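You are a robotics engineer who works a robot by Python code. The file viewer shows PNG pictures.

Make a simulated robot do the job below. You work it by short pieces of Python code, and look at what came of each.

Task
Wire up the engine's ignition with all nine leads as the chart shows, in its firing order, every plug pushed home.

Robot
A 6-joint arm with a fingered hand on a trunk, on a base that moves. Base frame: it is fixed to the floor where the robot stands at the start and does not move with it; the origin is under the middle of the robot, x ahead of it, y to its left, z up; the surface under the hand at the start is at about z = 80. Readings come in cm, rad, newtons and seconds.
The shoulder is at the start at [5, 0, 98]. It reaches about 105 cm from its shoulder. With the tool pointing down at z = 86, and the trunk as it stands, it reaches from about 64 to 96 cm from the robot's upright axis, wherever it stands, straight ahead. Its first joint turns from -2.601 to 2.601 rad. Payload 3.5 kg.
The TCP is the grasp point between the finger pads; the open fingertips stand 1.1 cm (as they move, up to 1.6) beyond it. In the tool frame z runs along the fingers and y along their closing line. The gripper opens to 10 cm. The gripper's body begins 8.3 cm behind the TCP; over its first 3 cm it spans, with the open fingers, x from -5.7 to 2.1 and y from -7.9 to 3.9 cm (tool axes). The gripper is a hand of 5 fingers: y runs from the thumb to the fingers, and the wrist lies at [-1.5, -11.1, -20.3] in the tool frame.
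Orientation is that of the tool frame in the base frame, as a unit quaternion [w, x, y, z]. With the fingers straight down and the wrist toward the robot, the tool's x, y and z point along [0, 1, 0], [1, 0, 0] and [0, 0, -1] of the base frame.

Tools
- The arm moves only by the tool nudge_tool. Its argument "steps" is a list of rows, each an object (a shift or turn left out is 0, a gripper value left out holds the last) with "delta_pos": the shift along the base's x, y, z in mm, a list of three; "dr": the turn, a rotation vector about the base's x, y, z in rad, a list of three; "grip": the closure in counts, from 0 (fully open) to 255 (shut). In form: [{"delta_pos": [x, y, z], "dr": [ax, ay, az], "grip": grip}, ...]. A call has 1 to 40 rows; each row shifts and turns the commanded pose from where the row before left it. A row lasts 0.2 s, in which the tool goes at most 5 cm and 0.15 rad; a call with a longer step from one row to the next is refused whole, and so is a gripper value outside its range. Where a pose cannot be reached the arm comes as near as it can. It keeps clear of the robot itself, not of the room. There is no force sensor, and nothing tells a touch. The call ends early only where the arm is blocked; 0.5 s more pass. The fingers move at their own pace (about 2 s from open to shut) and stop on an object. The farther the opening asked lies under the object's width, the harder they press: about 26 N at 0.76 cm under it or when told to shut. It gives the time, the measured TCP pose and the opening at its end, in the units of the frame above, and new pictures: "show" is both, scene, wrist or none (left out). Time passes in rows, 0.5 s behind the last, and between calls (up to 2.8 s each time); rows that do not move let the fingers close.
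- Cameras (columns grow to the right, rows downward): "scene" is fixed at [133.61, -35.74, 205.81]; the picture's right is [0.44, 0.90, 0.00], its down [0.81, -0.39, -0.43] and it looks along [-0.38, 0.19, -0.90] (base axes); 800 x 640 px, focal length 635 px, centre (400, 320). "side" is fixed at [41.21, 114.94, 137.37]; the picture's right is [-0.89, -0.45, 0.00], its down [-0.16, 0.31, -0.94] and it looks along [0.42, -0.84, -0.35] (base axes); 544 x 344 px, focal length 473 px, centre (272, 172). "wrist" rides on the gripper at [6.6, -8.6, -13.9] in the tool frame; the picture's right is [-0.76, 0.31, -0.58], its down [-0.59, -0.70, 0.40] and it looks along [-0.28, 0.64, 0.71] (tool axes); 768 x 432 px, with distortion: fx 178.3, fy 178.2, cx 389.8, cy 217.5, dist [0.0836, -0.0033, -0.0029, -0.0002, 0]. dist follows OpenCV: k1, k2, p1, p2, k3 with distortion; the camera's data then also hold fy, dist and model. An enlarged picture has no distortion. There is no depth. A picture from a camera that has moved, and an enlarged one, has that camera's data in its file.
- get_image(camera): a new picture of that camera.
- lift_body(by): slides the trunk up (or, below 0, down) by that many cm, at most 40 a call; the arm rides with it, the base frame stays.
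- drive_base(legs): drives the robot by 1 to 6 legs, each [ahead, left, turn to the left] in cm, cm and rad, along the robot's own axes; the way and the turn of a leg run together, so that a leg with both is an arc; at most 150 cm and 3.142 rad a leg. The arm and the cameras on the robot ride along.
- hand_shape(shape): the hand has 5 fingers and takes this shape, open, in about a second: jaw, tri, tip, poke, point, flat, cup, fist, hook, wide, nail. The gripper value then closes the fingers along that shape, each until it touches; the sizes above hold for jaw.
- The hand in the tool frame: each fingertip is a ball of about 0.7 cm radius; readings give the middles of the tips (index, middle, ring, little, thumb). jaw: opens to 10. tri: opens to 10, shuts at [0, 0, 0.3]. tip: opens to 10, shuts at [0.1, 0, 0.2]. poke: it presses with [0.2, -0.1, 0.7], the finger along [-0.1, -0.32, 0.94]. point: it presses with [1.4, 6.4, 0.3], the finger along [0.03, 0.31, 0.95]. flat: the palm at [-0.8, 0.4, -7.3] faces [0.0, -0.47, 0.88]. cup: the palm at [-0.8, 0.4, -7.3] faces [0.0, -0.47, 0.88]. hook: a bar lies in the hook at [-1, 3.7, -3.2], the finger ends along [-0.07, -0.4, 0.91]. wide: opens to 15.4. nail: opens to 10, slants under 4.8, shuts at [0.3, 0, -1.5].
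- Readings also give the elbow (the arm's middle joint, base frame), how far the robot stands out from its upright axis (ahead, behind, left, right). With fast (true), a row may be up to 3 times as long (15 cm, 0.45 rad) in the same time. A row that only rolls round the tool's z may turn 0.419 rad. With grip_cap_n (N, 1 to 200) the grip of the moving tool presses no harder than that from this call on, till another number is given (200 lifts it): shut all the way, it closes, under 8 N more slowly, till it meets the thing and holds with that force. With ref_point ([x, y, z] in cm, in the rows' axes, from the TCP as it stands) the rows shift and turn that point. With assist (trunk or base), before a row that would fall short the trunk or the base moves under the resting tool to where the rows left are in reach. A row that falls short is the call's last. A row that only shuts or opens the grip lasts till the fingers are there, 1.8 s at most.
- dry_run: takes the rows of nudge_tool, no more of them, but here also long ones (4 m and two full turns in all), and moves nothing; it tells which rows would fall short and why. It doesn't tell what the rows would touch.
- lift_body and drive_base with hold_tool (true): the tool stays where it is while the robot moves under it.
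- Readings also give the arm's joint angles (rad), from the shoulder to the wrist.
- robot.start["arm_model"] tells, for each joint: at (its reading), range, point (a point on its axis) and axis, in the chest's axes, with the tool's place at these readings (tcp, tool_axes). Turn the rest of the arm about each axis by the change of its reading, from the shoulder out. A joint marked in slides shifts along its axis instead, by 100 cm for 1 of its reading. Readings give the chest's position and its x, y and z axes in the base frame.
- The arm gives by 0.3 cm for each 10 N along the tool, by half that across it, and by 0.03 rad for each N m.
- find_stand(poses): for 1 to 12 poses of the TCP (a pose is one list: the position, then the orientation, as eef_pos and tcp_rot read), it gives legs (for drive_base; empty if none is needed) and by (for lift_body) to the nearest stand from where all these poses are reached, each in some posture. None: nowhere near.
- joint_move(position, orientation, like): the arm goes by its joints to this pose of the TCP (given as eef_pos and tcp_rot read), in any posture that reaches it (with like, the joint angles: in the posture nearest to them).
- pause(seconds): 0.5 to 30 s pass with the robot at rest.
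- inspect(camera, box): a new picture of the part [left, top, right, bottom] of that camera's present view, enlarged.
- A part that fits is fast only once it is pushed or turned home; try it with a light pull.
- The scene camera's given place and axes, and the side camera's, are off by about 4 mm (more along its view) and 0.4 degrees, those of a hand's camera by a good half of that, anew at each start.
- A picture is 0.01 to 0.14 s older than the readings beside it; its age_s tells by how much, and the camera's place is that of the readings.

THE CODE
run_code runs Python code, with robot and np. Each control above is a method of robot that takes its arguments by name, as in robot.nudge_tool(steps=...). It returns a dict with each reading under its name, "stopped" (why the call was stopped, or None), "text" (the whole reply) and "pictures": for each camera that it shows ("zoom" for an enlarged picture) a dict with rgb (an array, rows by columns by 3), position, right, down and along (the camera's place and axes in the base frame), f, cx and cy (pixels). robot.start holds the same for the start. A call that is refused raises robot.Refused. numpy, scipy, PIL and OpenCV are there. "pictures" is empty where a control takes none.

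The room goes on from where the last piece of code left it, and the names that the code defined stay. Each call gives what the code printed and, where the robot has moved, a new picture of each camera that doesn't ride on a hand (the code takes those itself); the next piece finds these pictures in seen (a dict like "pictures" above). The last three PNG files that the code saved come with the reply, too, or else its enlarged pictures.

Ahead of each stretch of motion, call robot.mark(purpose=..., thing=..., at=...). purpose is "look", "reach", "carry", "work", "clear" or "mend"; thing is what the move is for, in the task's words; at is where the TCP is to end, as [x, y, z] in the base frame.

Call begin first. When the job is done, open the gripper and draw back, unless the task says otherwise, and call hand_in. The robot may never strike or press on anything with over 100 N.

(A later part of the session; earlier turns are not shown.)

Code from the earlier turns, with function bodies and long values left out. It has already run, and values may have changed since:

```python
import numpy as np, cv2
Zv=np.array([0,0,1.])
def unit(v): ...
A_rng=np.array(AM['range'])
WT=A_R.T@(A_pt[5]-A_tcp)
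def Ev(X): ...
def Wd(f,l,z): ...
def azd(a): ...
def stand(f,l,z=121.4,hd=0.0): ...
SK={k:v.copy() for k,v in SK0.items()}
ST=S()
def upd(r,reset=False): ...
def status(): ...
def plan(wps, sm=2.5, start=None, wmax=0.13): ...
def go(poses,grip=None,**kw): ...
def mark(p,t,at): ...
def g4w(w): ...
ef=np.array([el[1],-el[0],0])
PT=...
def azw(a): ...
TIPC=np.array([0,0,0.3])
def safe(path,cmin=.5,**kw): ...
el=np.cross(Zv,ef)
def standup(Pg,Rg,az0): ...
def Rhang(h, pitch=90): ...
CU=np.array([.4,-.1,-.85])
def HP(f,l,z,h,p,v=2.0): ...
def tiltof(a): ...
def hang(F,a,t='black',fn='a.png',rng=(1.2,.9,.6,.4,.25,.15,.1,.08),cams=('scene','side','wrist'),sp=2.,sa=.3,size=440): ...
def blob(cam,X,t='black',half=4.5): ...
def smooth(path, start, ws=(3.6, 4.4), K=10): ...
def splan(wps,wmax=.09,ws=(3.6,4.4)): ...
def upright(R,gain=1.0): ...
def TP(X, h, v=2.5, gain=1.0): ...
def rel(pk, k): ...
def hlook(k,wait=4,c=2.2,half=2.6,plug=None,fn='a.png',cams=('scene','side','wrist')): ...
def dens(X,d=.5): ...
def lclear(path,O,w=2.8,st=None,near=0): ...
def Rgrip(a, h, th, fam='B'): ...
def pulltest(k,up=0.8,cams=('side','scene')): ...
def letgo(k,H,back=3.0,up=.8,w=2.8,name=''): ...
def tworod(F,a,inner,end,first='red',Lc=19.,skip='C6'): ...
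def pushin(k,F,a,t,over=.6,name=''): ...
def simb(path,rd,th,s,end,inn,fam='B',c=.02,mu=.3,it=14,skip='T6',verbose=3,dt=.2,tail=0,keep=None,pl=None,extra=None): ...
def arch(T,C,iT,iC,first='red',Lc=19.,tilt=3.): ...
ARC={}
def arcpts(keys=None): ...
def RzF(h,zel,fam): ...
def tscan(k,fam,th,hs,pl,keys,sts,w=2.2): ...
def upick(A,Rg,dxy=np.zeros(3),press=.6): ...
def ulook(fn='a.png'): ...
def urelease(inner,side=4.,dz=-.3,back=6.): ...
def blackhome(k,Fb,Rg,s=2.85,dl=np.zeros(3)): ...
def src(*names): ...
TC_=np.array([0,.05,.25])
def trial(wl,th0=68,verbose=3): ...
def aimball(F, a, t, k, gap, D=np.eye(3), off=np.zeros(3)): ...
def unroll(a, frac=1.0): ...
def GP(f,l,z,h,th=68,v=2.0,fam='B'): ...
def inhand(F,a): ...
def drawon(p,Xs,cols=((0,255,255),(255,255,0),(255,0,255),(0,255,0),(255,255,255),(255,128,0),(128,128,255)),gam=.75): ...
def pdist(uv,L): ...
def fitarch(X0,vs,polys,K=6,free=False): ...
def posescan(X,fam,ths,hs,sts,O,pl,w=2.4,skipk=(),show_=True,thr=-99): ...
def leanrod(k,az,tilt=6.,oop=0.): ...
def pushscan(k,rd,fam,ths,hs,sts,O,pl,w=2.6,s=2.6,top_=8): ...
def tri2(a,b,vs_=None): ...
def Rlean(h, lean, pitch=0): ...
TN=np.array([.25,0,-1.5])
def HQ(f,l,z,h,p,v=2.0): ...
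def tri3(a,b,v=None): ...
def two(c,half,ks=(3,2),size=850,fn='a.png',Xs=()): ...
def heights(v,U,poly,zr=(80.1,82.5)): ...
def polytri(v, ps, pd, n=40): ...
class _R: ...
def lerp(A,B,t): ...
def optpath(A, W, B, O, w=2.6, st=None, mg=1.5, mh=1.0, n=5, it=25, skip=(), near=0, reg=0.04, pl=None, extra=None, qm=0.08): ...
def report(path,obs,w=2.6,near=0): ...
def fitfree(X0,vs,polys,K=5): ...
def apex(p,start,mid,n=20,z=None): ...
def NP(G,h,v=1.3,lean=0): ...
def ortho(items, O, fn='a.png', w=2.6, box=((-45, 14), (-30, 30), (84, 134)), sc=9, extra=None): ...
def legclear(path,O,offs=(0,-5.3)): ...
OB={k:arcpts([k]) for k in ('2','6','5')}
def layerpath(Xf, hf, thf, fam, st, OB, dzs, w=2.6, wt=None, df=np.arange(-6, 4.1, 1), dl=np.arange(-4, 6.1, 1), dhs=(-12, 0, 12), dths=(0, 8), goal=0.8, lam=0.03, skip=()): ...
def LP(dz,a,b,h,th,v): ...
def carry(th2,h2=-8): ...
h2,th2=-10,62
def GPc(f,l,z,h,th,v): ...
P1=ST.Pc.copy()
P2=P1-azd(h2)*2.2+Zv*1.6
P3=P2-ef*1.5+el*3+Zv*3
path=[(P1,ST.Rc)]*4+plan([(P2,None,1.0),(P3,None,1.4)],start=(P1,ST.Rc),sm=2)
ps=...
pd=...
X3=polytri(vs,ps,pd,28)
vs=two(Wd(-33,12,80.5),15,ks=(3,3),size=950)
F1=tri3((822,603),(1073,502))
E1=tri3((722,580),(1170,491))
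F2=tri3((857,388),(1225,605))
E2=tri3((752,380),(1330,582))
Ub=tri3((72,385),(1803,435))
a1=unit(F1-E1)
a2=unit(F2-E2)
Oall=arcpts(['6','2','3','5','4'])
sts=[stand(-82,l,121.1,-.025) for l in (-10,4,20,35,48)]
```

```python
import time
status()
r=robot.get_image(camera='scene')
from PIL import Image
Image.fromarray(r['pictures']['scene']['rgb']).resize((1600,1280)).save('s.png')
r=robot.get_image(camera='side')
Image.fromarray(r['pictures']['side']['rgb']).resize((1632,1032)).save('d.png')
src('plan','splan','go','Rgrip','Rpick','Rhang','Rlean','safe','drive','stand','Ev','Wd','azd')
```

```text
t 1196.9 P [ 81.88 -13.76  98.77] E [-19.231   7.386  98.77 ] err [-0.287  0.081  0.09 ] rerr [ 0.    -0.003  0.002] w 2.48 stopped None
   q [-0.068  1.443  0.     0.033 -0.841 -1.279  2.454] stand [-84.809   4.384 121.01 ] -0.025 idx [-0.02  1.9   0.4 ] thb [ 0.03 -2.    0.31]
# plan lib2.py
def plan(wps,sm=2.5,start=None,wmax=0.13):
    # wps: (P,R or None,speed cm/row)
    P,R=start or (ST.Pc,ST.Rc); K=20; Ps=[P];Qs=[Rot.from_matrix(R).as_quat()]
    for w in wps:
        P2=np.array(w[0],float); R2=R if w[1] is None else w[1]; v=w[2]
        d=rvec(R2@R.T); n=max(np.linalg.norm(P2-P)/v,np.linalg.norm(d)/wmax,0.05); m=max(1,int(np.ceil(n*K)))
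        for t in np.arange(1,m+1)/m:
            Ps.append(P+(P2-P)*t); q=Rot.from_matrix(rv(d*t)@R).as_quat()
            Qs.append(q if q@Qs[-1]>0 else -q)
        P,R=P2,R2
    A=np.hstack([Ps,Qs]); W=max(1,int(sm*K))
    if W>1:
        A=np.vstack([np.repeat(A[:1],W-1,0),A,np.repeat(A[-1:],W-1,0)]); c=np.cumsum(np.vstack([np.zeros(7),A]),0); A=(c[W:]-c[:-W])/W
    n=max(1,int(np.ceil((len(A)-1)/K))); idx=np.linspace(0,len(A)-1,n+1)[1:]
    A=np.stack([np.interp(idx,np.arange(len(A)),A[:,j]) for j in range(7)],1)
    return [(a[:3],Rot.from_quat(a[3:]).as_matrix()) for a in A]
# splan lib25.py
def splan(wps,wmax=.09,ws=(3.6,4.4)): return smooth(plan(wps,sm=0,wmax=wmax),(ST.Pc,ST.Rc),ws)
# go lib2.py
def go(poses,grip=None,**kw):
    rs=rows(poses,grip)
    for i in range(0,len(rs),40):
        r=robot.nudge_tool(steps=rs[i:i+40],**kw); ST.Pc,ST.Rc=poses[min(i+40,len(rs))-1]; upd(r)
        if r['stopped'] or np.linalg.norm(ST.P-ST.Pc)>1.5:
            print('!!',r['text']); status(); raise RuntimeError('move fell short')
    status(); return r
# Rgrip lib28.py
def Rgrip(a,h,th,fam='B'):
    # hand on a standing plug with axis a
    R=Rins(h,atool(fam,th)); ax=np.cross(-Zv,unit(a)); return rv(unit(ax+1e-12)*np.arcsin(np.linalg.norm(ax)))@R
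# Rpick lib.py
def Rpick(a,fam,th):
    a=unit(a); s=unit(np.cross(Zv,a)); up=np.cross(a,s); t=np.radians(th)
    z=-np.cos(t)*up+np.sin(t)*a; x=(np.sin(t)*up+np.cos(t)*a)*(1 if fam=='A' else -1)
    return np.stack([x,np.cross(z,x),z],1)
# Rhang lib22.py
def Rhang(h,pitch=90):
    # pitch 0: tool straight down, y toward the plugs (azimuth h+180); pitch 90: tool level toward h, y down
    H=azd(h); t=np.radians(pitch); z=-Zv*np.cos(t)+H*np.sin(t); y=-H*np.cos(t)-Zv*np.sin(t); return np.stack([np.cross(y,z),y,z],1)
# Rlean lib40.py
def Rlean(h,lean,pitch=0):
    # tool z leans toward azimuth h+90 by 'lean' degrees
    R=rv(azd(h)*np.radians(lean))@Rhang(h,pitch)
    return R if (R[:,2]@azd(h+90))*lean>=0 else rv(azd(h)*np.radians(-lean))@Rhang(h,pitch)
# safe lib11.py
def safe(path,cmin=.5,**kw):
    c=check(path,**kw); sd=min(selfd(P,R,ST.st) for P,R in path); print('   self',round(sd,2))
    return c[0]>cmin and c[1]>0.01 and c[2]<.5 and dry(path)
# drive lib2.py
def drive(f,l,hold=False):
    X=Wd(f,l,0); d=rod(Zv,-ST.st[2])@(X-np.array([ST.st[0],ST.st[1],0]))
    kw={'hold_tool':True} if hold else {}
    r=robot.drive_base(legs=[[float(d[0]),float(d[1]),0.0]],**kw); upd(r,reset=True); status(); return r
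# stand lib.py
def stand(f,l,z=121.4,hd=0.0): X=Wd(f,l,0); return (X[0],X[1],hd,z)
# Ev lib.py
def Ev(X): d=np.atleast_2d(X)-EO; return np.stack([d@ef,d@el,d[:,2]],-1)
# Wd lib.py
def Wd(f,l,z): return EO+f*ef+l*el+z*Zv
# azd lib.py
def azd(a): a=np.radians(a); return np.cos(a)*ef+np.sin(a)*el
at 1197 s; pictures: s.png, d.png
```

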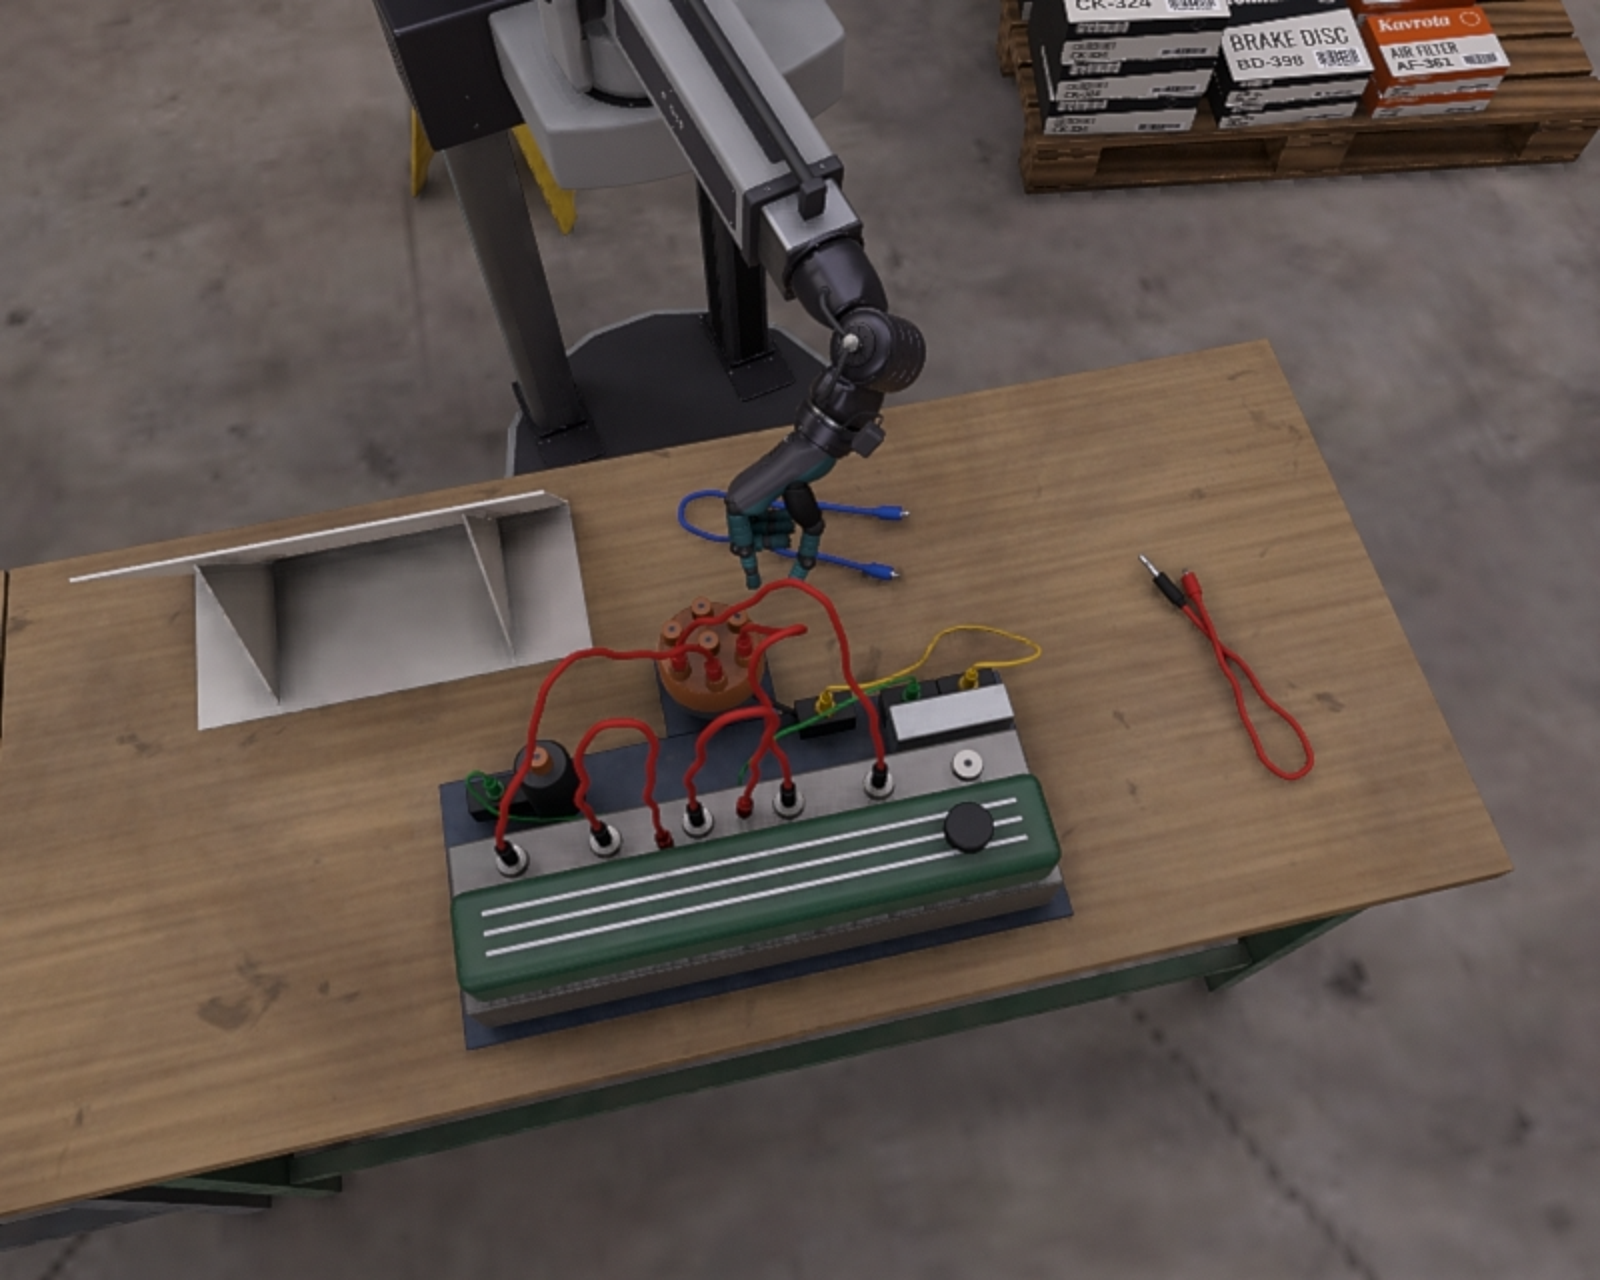

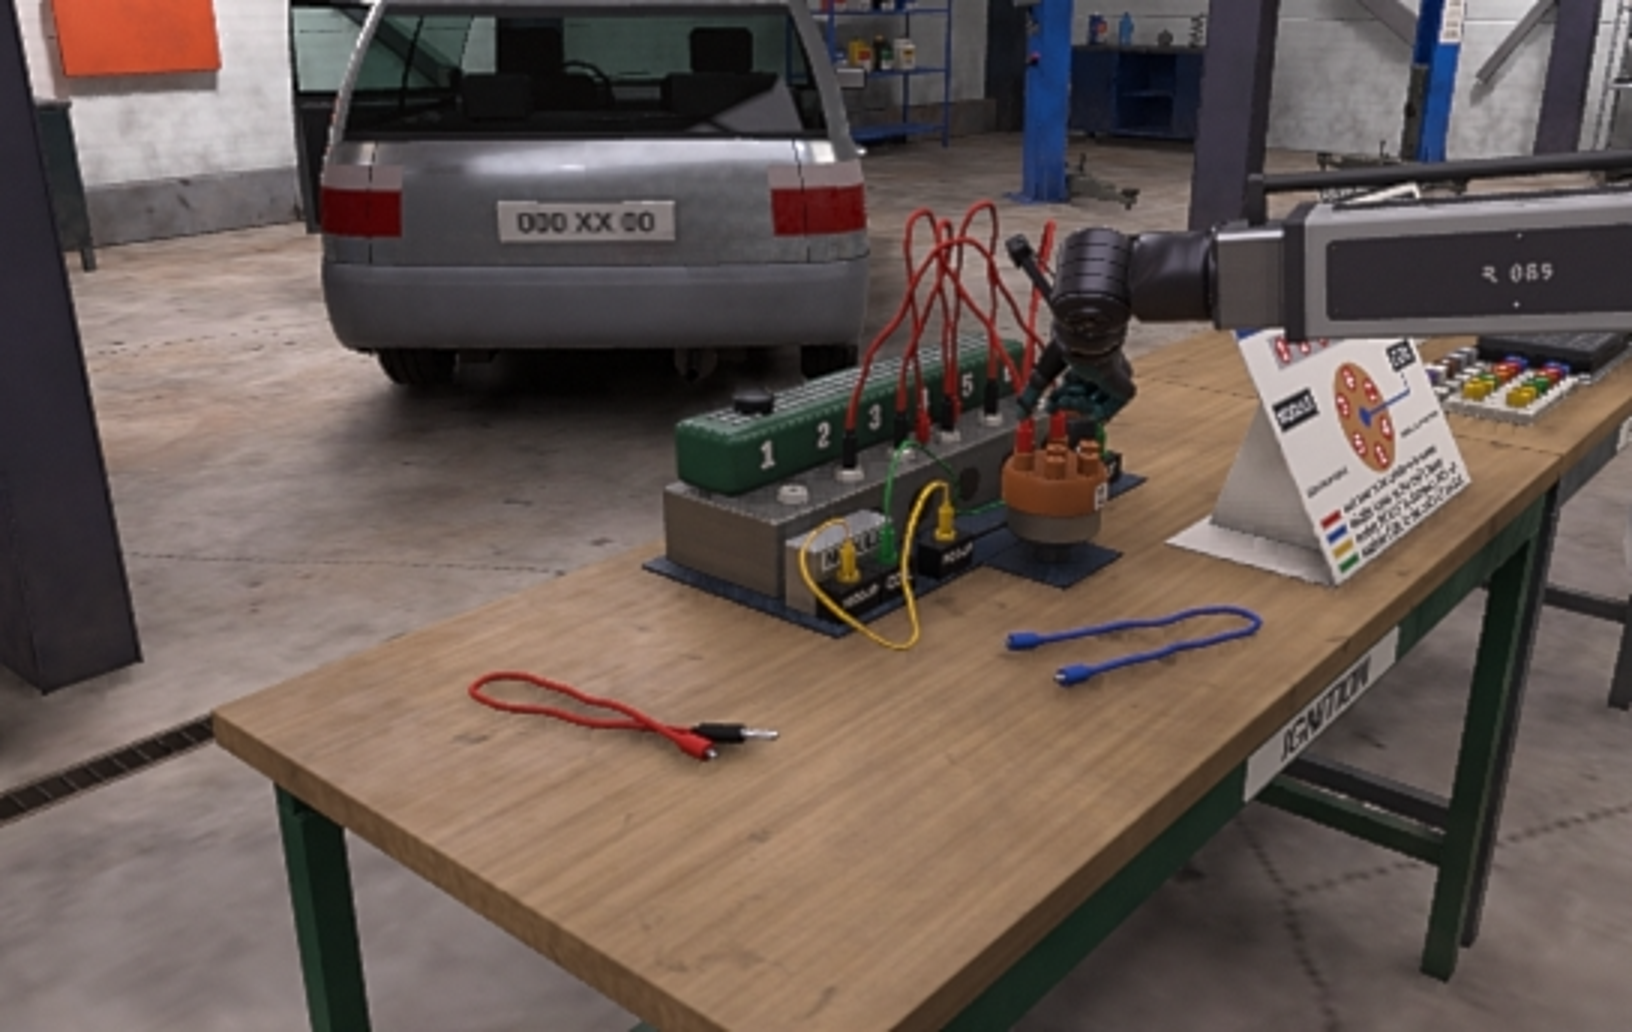

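```python
src('Rins','atool','ik','qmargin','selfd','check','clear','lclear','report','wpath','g4w','rows','upd','shut','setshape','mark','anchor','dry','smooth','tscan','posescan','pushscan')
```

```text
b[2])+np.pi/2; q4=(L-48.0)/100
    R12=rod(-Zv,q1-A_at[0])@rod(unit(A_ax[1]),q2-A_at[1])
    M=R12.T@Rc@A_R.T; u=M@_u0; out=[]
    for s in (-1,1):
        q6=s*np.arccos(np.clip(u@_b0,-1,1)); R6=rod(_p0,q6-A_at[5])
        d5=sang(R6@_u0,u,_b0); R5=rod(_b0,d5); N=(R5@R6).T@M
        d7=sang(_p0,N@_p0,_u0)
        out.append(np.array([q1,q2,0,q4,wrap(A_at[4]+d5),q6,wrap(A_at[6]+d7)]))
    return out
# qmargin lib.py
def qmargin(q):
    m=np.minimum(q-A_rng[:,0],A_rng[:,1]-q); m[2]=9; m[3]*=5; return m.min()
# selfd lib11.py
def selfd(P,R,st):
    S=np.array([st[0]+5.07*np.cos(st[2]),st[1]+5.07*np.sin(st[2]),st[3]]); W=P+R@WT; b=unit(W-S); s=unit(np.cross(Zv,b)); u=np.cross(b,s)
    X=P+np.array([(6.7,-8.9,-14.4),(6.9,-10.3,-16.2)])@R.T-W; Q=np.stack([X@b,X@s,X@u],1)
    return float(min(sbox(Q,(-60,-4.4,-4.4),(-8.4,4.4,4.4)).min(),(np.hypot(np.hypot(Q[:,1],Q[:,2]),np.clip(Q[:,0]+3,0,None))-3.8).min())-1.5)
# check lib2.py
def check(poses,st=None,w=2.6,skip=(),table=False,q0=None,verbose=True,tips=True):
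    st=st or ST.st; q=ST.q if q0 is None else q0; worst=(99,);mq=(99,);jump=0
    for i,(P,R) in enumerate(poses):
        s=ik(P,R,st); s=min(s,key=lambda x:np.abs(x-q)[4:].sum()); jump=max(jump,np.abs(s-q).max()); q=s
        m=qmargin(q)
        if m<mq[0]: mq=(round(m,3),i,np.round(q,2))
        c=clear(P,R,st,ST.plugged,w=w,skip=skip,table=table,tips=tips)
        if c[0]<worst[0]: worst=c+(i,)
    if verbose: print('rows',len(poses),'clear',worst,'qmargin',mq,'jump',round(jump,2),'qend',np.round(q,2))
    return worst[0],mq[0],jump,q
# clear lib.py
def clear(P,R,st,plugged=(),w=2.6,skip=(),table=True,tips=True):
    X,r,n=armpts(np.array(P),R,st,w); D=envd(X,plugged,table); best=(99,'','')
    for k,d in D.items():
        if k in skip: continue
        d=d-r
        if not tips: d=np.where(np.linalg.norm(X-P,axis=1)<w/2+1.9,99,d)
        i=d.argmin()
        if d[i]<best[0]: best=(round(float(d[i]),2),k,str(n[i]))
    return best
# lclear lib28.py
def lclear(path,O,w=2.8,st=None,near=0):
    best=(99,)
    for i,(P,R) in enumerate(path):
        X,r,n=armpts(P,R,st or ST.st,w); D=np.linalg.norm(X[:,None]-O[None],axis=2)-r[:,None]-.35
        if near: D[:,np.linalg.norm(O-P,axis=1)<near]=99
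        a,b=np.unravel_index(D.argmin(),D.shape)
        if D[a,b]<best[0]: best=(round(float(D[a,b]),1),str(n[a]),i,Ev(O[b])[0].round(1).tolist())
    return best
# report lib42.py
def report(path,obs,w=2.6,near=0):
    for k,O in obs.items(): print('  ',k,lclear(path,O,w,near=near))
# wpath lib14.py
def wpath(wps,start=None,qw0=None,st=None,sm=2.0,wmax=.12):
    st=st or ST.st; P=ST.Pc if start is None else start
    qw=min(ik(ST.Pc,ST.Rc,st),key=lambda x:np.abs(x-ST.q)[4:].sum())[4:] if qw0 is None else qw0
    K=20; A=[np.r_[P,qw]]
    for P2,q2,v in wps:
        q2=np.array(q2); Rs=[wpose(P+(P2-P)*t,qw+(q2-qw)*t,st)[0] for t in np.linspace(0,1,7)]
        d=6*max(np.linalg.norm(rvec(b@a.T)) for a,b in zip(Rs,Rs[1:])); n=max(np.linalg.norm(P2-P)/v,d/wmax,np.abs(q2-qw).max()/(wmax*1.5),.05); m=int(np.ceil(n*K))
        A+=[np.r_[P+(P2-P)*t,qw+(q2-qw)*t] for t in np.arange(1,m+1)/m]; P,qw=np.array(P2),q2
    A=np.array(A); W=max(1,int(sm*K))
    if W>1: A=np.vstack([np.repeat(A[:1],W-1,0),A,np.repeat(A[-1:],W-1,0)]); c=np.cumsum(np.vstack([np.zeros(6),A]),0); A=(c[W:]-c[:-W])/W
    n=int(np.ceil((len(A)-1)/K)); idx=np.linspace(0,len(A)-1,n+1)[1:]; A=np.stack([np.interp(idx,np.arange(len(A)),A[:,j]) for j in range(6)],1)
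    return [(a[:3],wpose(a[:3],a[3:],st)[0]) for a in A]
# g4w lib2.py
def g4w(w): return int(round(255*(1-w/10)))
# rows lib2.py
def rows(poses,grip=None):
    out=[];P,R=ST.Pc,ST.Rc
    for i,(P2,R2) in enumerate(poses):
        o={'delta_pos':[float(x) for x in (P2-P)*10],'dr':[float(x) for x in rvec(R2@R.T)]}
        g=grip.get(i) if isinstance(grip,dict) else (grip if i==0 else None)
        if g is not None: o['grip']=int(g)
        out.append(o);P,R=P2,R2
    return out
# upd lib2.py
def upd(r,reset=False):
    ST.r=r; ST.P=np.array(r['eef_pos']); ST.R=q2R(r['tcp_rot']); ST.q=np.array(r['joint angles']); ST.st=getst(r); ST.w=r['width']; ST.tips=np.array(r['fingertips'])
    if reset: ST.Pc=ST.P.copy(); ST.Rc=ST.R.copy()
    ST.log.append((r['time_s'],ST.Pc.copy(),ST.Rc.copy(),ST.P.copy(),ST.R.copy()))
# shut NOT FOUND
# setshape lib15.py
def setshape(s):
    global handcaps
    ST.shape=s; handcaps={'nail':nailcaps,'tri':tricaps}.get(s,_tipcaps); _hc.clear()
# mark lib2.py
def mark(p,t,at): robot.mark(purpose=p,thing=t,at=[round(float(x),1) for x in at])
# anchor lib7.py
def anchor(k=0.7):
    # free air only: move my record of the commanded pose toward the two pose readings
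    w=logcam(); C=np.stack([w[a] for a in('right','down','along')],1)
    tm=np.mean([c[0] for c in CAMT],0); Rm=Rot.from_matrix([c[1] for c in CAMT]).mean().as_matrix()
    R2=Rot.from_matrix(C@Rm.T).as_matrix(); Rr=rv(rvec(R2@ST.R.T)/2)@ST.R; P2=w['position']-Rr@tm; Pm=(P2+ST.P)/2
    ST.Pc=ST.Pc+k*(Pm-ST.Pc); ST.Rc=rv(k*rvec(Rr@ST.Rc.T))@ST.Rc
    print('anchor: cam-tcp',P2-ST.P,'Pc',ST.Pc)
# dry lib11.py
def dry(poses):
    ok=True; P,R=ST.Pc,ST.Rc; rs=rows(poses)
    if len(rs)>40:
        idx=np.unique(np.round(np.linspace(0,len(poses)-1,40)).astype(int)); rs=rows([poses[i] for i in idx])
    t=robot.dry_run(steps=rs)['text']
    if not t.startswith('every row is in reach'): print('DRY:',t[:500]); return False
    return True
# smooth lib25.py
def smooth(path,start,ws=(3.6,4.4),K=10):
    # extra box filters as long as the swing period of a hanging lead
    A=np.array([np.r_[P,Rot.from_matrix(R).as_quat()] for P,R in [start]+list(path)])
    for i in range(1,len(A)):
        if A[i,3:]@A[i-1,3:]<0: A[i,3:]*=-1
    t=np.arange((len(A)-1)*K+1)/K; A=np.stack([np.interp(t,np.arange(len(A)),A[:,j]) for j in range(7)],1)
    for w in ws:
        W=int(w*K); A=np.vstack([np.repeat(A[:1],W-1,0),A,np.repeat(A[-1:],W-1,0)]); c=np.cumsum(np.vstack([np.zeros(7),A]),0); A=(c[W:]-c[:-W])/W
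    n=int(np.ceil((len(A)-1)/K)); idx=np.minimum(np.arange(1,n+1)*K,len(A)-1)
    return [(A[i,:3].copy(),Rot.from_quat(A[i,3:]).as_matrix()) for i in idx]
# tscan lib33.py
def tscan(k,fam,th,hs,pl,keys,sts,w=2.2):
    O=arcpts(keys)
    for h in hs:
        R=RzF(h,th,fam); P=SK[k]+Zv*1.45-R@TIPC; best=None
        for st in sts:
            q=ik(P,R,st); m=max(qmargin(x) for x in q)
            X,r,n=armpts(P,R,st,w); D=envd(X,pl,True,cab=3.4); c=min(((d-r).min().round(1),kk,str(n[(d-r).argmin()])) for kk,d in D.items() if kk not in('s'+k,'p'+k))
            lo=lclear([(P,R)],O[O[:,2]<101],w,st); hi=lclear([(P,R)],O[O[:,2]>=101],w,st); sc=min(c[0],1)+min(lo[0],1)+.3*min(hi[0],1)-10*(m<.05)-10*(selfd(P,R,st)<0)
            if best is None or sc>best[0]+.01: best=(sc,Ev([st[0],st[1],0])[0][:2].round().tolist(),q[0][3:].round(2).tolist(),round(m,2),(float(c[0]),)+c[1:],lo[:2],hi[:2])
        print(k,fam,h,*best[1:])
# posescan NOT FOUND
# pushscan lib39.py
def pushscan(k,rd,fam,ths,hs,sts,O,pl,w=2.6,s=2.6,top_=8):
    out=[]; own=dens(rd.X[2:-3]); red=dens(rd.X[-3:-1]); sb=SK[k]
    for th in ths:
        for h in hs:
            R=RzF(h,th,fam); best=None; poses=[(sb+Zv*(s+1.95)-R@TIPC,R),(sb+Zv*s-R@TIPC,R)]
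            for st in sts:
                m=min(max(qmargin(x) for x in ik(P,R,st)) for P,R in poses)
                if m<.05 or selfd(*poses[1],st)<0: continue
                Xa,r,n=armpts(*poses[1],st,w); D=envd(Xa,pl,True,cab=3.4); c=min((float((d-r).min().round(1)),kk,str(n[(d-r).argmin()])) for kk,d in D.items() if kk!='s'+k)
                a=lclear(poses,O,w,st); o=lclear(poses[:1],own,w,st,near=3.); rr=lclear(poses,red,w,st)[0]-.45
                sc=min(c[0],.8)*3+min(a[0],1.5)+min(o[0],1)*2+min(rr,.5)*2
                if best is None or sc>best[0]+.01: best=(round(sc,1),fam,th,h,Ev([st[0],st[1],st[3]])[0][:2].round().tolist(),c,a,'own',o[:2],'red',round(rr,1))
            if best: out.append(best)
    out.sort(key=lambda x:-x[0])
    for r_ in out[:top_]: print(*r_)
at 1197 s; pictures: none, as the robot has not moved
```

```python
src('HQ','NP','GP','GPc','LP','TP','TN','CU','TIPC','TC_','aimball','unroll','inhand','upick','urelease','two','tri3','polytri','hang','pv','show','pickfit','rel','hlook','ulook','tipoff','tiltof','onz','ray','legclear')
```

```text
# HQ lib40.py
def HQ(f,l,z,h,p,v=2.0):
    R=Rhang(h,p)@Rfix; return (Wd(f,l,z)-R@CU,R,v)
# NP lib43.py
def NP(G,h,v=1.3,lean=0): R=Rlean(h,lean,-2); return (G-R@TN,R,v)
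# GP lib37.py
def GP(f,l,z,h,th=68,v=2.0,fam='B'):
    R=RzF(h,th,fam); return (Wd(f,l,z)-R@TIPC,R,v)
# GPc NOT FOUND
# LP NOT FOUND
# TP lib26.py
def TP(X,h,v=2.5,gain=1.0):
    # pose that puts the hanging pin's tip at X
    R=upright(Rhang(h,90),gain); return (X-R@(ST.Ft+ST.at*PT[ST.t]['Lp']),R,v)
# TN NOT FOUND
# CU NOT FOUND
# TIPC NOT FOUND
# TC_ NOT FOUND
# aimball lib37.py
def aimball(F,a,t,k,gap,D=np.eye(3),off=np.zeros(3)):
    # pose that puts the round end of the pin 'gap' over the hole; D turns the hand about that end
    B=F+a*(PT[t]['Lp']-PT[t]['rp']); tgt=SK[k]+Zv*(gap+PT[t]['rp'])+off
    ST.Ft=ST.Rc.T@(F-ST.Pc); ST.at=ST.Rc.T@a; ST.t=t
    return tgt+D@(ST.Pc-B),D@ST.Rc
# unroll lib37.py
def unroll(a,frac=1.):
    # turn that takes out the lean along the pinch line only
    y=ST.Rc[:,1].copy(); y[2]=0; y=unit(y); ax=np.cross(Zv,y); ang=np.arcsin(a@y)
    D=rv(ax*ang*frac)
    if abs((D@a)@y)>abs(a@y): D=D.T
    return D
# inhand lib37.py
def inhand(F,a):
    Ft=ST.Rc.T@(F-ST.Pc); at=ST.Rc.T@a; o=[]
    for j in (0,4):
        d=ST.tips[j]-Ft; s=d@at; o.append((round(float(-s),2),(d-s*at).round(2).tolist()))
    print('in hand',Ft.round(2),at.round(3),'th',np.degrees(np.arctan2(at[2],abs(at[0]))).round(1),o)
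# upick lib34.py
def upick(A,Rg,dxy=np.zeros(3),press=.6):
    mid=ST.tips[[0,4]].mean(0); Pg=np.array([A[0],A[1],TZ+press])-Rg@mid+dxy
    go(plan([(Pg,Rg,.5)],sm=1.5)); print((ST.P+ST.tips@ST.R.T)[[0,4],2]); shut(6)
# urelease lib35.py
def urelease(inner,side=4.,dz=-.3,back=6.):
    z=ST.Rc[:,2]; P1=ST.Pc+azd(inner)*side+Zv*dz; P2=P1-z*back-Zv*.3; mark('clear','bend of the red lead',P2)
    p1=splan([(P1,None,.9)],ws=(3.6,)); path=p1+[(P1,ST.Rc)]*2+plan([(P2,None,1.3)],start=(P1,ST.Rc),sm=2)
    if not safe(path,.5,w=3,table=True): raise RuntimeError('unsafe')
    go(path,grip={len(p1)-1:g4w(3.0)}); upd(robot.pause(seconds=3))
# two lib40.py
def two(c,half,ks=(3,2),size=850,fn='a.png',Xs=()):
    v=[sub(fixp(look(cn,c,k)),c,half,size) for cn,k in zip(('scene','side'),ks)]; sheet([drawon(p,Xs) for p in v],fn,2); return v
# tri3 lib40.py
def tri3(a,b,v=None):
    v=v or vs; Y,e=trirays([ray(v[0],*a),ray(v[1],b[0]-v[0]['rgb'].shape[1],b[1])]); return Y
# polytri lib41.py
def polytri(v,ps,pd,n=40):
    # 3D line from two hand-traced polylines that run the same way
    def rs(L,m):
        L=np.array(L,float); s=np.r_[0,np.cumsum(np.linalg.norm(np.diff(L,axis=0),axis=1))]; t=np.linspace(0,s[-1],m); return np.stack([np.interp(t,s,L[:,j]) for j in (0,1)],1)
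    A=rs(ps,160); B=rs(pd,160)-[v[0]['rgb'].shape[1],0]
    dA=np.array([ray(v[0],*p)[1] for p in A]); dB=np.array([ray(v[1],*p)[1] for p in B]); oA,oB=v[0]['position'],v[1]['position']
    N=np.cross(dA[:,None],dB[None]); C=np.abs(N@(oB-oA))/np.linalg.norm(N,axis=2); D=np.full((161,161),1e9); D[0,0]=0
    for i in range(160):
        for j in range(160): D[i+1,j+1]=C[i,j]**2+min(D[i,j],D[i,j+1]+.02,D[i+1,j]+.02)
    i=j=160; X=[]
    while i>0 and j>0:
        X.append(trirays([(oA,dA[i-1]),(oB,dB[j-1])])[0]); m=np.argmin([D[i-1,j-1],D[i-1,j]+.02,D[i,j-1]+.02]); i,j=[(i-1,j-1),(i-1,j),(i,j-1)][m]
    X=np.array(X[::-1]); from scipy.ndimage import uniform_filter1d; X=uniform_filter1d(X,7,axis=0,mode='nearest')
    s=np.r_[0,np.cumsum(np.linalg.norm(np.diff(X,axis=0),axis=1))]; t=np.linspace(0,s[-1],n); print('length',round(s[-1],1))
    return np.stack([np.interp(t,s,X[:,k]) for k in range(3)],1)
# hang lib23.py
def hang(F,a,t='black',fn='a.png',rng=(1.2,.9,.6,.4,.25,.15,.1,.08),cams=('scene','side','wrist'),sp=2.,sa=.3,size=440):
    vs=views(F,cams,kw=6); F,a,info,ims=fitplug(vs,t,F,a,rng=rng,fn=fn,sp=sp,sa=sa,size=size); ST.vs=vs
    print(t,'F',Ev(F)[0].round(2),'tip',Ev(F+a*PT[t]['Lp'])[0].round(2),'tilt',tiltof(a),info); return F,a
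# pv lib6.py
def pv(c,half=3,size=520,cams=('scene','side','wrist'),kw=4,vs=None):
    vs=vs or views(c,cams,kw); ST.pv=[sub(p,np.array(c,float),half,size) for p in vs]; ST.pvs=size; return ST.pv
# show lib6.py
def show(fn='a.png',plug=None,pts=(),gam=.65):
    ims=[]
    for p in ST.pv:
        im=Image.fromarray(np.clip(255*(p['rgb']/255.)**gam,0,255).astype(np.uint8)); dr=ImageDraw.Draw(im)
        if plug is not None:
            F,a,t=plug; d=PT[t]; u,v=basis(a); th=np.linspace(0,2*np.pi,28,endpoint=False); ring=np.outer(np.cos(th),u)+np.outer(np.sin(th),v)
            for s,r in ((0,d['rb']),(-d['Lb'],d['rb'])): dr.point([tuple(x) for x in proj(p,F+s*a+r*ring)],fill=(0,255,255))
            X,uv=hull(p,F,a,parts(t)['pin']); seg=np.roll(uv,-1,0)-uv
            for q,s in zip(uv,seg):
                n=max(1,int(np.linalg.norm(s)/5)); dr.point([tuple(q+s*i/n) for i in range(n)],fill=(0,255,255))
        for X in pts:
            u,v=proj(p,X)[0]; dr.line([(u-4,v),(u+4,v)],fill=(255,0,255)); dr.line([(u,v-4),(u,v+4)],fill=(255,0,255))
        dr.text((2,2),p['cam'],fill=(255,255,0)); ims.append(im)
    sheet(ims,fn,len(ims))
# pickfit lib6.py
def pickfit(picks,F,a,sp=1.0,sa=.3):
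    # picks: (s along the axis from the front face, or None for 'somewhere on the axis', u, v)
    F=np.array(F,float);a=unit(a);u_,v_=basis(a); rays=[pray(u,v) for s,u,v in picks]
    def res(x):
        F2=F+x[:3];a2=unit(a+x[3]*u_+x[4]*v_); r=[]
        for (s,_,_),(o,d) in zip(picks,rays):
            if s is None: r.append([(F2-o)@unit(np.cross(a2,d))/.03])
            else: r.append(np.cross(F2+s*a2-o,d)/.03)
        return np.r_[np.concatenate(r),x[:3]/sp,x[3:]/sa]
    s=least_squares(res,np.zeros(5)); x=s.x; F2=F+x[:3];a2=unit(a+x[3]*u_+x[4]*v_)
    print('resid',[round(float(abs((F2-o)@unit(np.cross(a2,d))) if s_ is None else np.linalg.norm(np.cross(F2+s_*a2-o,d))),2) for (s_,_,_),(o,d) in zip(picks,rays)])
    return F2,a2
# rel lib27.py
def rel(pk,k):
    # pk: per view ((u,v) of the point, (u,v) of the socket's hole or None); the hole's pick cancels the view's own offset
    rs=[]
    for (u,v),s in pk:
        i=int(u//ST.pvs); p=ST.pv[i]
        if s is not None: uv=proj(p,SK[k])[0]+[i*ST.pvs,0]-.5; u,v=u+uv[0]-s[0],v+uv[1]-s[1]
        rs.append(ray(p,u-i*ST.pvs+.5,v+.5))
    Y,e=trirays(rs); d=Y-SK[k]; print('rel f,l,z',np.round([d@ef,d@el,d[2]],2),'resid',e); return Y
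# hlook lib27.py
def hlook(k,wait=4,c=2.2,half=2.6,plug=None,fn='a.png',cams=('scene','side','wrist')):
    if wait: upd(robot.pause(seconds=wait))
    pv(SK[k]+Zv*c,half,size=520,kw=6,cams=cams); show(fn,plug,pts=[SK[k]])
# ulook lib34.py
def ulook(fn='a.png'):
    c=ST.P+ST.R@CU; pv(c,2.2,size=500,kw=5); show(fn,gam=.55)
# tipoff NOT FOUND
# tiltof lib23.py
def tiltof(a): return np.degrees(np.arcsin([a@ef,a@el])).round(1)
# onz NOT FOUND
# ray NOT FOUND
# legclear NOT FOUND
at 1197 s; pictures: none, as the robot has not moved
```

```python
src('mkrod','lyingrod','tworod','leanrod','arch','simq','simb','drawon','arcpts','dens','layerpath','ortho','heights','apex','ridge')
```

```text
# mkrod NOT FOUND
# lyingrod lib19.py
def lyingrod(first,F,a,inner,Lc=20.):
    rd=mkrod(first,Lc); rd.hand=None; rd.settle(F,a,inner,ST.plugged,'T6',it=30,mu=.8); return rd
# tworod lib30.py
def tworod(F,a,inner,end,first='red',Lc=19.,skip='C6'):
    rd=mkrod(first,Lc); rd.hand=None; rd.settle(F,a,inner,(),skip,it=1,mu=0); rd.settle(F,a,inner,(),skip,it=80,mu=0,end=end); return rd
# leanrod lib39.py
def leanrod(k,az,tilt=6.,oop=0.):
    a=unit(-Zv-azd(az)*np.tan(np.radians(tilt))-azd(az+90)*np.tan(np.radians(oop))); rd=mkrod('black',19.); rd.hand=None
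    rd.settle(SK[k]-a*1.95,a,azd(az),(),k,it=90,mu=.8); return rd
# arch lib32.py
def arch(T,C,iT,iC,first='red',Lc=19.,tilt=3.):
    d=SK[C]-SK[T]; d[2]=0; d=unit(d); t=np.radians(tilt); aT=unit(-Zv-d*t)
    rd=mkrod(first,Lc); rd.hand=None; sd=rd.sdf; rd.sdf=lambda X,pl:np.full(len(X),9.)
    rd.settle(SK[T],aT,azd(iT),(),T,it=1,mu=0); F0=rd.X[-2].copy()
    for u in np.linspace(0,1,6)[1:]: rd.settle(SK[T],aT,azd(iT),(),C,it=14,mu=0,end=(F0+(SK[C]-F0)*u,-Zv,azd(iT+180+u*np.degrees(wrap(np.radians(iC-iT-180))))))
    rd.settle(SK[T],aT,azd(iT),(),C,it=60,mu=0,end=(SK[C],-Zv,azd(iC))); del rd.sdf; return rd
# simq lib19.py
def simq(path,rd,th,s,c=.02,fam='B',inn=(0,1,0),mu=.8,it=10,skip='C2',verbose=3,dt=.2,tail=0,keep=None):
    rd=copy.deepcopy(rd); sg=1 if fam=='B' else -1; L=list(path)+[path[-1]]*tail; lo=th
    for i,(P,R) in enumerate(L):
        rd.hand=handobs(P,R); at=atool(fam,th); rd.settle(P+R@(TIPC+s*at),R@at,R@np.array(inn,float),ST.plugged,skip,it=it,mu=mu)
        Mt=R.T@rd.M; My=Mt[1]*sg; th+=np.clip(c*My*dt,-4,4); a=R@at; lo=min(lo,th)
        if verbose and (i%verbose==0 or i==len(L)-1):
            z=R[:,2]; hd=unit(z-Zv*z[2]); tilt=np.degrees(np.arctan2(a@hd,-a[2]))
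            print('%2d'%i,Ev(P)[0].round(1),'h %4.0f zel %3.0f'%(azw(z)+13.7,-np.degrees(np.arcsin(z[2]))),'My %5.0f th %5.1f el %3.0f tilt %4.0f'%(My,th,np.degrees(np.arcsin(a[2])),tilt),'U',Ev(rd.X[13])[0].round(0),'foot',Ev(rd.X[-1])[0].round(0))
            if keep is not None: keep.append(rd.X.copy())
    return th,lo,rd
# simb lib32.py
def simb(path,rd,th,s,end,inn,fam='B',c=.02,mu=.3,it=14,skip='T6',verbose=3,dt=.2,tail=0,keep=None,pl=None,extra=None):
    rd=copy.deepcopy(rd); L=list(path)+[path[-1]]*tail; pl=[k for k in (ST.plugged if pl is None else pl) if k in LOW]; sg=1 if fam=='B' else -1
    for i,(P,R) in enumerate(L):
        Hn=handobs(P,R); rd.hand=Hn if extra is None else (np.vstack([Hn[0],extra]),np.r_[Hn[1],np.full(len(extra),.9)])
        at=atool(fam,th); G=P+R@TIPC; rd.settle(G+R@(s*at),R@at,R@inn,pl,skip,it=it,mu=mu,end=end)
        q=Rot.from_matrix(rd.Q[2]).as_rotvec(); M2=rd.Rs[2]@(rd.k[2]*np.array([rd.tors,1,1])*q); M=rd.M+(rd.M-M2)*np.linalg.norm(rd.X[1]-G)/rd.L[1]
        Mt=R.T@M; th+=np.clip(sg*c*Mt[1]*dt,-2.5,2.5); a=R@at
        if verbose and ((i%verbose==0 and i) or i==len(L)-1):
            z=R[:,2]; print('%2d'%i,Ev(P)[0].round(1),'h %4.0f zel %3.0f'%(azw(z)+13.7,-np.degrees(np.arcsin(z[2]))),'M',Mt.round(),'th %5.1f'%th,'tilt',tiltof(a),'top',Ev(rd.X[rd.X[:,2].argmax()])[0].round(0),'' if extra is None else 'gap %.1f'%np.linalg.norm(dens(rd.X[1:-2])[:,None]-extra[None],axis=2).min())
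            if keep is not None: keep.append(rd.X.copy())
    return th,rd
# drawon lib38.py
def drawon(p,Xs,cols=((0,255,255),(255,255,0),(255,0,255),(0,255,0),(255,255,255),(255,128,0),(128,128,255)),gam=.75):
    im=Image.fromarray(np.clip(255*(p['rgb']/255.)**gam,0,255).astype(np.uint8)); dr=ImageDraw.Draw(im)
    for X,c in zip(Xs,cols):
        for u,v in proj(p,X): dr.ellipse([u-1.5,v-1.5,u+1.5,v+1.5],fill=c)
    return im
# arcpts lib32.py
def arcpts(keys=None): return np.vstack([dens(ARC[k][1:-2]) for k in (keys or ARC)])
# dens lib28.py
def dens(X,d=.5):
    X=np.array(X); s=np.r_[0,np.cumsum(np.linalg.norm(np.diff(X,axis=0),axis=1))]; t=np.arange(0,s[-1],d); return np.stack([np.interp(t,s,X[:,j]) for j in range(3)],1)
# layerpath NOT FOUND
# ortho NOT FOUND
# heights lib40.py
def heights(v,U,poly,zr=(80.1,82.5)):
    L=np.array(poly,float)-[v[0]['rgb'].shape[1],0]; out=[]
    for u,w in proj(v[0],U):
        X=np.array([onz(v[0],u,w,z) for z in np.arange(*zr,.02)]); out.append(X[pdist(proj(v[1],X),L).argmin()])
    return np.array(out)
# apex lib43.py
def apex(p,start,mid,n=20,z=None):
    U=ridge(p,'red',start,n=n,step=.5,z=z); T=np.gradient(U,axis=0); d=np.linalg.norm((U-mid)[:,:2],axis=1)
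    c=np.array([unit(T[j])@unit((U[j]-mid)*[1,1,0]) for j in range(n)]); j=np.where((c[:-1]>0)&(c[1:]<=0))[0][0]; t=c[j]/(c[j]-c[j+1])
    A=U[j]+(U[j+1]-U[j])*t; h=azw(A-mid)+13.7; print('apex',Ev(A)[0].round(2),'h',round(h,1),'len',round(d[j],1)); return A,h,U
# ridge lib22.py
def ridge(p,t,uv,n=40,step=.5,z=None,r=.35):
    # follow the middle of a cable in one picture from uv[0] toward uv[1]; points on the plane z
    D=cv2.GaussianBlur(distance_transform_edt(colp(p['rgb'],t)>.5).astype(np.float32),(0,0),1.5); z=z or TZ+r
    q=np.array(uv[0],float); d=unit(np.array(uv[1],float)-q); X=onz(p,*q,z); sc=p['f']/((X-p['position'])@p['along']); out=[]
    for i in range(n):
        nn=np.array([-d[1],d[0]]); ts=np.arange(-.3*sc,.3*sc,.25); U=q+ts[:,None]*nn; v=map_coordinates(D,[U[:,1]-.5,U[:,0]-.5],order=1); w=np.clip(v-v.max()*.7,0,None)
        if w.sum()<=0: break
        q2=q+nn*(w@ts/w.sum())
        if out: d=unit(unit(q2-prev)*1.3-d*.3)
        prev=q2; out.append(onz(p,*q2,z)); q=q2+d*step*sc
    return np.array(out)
at 1197 s; pictures: none, as the robot has not moved
```

```python
import glob,re
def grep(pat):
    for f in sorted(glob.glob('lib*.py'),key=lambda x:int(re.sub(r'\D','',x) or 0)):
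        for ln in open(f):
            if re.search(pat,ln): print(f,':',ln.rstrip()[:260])
src('Rins','atool','RzF','ik','armpts','envd')
print(PT); print('TIPC',TIPC,'TN',TN,'CU',CU,'WT',WT, 'TC_',TC_)
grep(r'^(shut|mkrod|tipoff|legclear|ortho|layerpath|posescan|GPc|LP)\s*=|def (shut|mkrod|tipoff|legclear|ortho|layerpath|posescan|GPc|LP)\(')
import inspect as _i
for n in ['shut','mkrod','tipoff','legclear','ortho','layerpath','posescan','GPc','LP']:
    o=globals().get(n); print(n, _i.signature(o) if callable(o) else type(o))
print(A_rng)
```

```text
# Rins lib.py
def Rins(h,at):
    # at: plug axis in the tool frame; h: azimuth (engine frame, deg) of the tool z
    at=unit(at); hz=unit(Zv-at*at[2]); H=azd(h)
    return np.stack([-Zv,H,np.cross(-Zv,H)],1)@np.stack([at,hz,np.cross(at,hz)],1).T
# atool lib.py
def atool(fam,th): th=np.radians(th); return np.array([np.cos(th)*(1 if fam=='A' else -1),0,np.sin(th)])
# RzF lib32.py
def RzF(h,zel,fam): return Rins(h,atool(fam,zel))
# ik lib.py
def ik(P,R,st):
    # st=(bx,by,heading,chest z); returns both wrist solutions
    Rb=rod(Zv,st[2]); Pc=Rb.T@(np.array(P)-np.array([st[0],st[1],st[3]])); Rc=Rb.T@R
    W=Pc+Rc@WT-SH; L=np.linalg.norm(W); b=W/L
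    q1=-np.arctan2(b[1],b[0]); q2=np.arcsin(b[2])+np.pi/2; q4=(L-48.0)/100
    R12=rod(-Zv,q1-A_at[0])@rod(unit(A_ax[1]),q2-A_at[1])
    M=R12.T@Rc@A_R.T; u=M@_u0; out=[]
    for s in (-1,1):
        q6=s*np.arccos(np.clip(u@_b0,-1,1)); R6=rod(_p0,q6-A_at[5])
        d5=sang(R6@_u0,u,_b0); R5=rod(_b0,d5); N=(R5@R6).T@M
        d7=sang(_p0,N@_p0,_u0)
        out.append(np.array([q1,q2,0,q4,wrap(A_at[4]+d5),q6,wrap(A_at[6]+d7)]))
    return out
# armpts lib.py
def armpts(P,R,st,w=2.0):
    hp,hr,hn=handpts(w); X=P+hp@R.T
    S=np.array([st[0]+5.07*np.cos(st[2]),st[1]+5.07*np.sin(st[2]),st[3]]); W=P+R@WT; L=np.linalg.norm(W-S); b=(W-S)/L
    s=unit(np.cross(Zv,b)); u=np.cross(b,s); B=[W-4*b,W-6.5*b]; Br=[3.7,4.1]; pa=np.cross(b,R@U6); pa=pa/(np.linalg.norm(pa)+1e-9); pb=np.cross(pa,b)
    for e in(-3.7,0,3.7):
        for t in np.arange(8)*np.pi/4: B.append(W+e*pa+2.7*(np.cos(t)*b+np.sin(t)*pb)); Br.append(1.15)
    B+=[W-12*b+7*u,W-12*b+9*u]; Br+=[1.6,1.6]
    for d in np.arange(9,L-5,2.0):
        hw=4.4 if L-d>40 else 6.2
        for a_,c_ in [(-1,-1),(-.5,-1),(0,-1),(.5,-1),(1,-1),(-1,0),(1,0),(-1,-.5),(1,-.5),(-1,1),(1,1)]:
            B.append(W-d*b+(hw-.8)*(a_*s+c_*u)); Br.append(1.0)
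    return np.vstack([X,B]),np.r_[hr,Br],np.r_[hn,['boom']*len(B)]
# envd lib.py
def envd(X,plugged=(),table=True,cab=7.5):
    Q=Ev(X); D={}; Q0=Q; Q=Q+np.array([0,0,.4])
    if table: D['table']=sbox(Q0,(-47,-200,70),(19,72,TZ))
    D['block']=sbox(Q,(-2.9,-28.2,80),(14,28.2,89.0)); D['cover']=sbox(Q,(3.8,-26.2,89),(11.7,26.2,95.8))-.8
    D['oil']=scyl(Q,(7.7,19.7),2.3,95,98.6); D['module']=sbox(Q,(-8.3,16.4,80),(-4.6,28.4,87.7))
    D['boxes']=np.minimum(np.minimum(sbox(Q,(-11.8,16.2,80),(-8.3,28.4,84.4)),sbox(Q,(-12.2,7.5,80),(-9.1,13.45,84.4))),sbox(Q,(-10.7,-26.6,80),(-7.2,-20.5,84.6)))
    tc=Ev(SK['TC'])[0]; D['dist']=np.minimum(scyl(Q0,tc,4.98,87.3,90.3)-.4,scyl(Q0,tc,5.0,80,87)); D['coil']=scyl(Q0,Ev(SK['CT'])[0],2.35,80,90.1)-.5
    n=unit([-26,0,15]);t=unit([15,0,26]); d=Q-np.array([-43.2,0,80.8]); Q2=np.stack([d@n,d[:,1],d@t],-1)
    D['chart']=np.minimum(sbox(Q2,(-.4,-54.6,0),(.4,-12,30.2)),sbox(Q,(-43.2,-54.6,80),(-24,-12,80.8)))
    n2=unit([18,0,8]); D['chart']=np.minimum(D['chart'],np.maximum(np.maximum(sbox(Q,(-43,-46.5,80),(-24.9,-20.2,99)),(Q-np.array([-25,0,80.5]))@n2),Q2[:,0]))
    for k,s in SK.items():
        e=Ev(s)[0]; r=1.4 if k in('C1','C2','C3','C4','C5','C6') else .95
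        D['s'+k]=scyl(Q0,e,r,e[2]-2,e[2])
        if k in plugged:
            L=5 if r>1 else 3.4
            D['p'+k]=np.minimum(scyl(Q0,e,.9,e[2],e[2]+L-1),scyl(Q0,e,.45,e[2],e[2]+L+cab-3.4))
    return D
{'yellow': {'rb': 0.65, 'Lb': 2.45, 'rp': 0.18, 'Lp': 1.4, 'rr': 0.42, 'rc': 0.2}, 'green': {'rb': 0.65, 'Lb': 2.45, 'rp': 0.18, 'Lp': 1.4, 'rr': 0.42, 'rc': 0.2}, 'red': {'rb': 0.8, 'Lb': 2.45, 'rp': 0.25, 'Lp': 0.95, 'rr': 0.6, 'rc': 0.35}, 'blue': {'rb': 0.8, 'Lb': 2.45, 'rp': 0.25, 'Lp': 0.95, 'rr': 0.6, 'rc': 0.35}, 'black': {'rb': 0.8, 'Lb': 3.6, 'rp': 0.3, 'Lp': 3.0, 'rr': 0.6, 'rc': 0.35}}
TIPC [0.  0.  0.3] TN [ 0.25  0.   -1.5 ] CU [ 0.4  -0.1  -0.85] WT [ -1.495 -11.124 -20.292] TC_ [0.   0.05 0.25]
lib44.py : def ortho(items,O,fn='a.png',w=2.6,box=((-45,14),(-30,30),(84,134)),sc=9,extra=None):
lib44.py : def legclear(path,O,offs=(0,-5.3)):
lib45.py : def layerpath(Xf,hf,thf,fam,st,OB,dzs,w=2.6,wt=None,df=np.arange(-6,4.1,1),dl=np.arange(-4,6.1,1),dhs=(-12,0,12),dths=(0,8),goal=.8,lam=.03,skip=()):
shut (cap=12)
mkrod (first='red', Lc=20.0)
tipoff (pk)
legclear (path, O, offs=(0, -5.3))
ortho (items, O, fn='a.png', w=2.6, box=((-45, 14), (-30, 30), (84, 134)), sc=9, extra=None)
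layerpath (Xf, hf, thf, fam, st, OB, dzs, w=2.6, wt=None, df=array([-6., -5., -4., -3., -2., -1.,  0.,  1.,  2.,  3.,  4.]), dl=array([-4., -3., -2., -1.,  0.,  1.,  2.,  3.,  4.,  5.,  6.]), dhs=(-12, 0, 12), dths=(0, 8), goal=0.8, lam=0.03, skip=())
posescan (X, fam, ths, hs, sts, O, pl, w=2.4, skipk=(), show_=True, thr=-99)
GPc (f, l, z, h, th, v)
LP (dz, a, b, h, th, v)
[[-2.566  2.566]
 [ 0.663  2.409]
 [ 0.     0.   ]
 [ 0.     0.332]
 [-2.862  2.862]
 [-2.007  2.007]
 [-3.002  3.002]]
at 1197 s; pictures: none, as the robot has not moved
```

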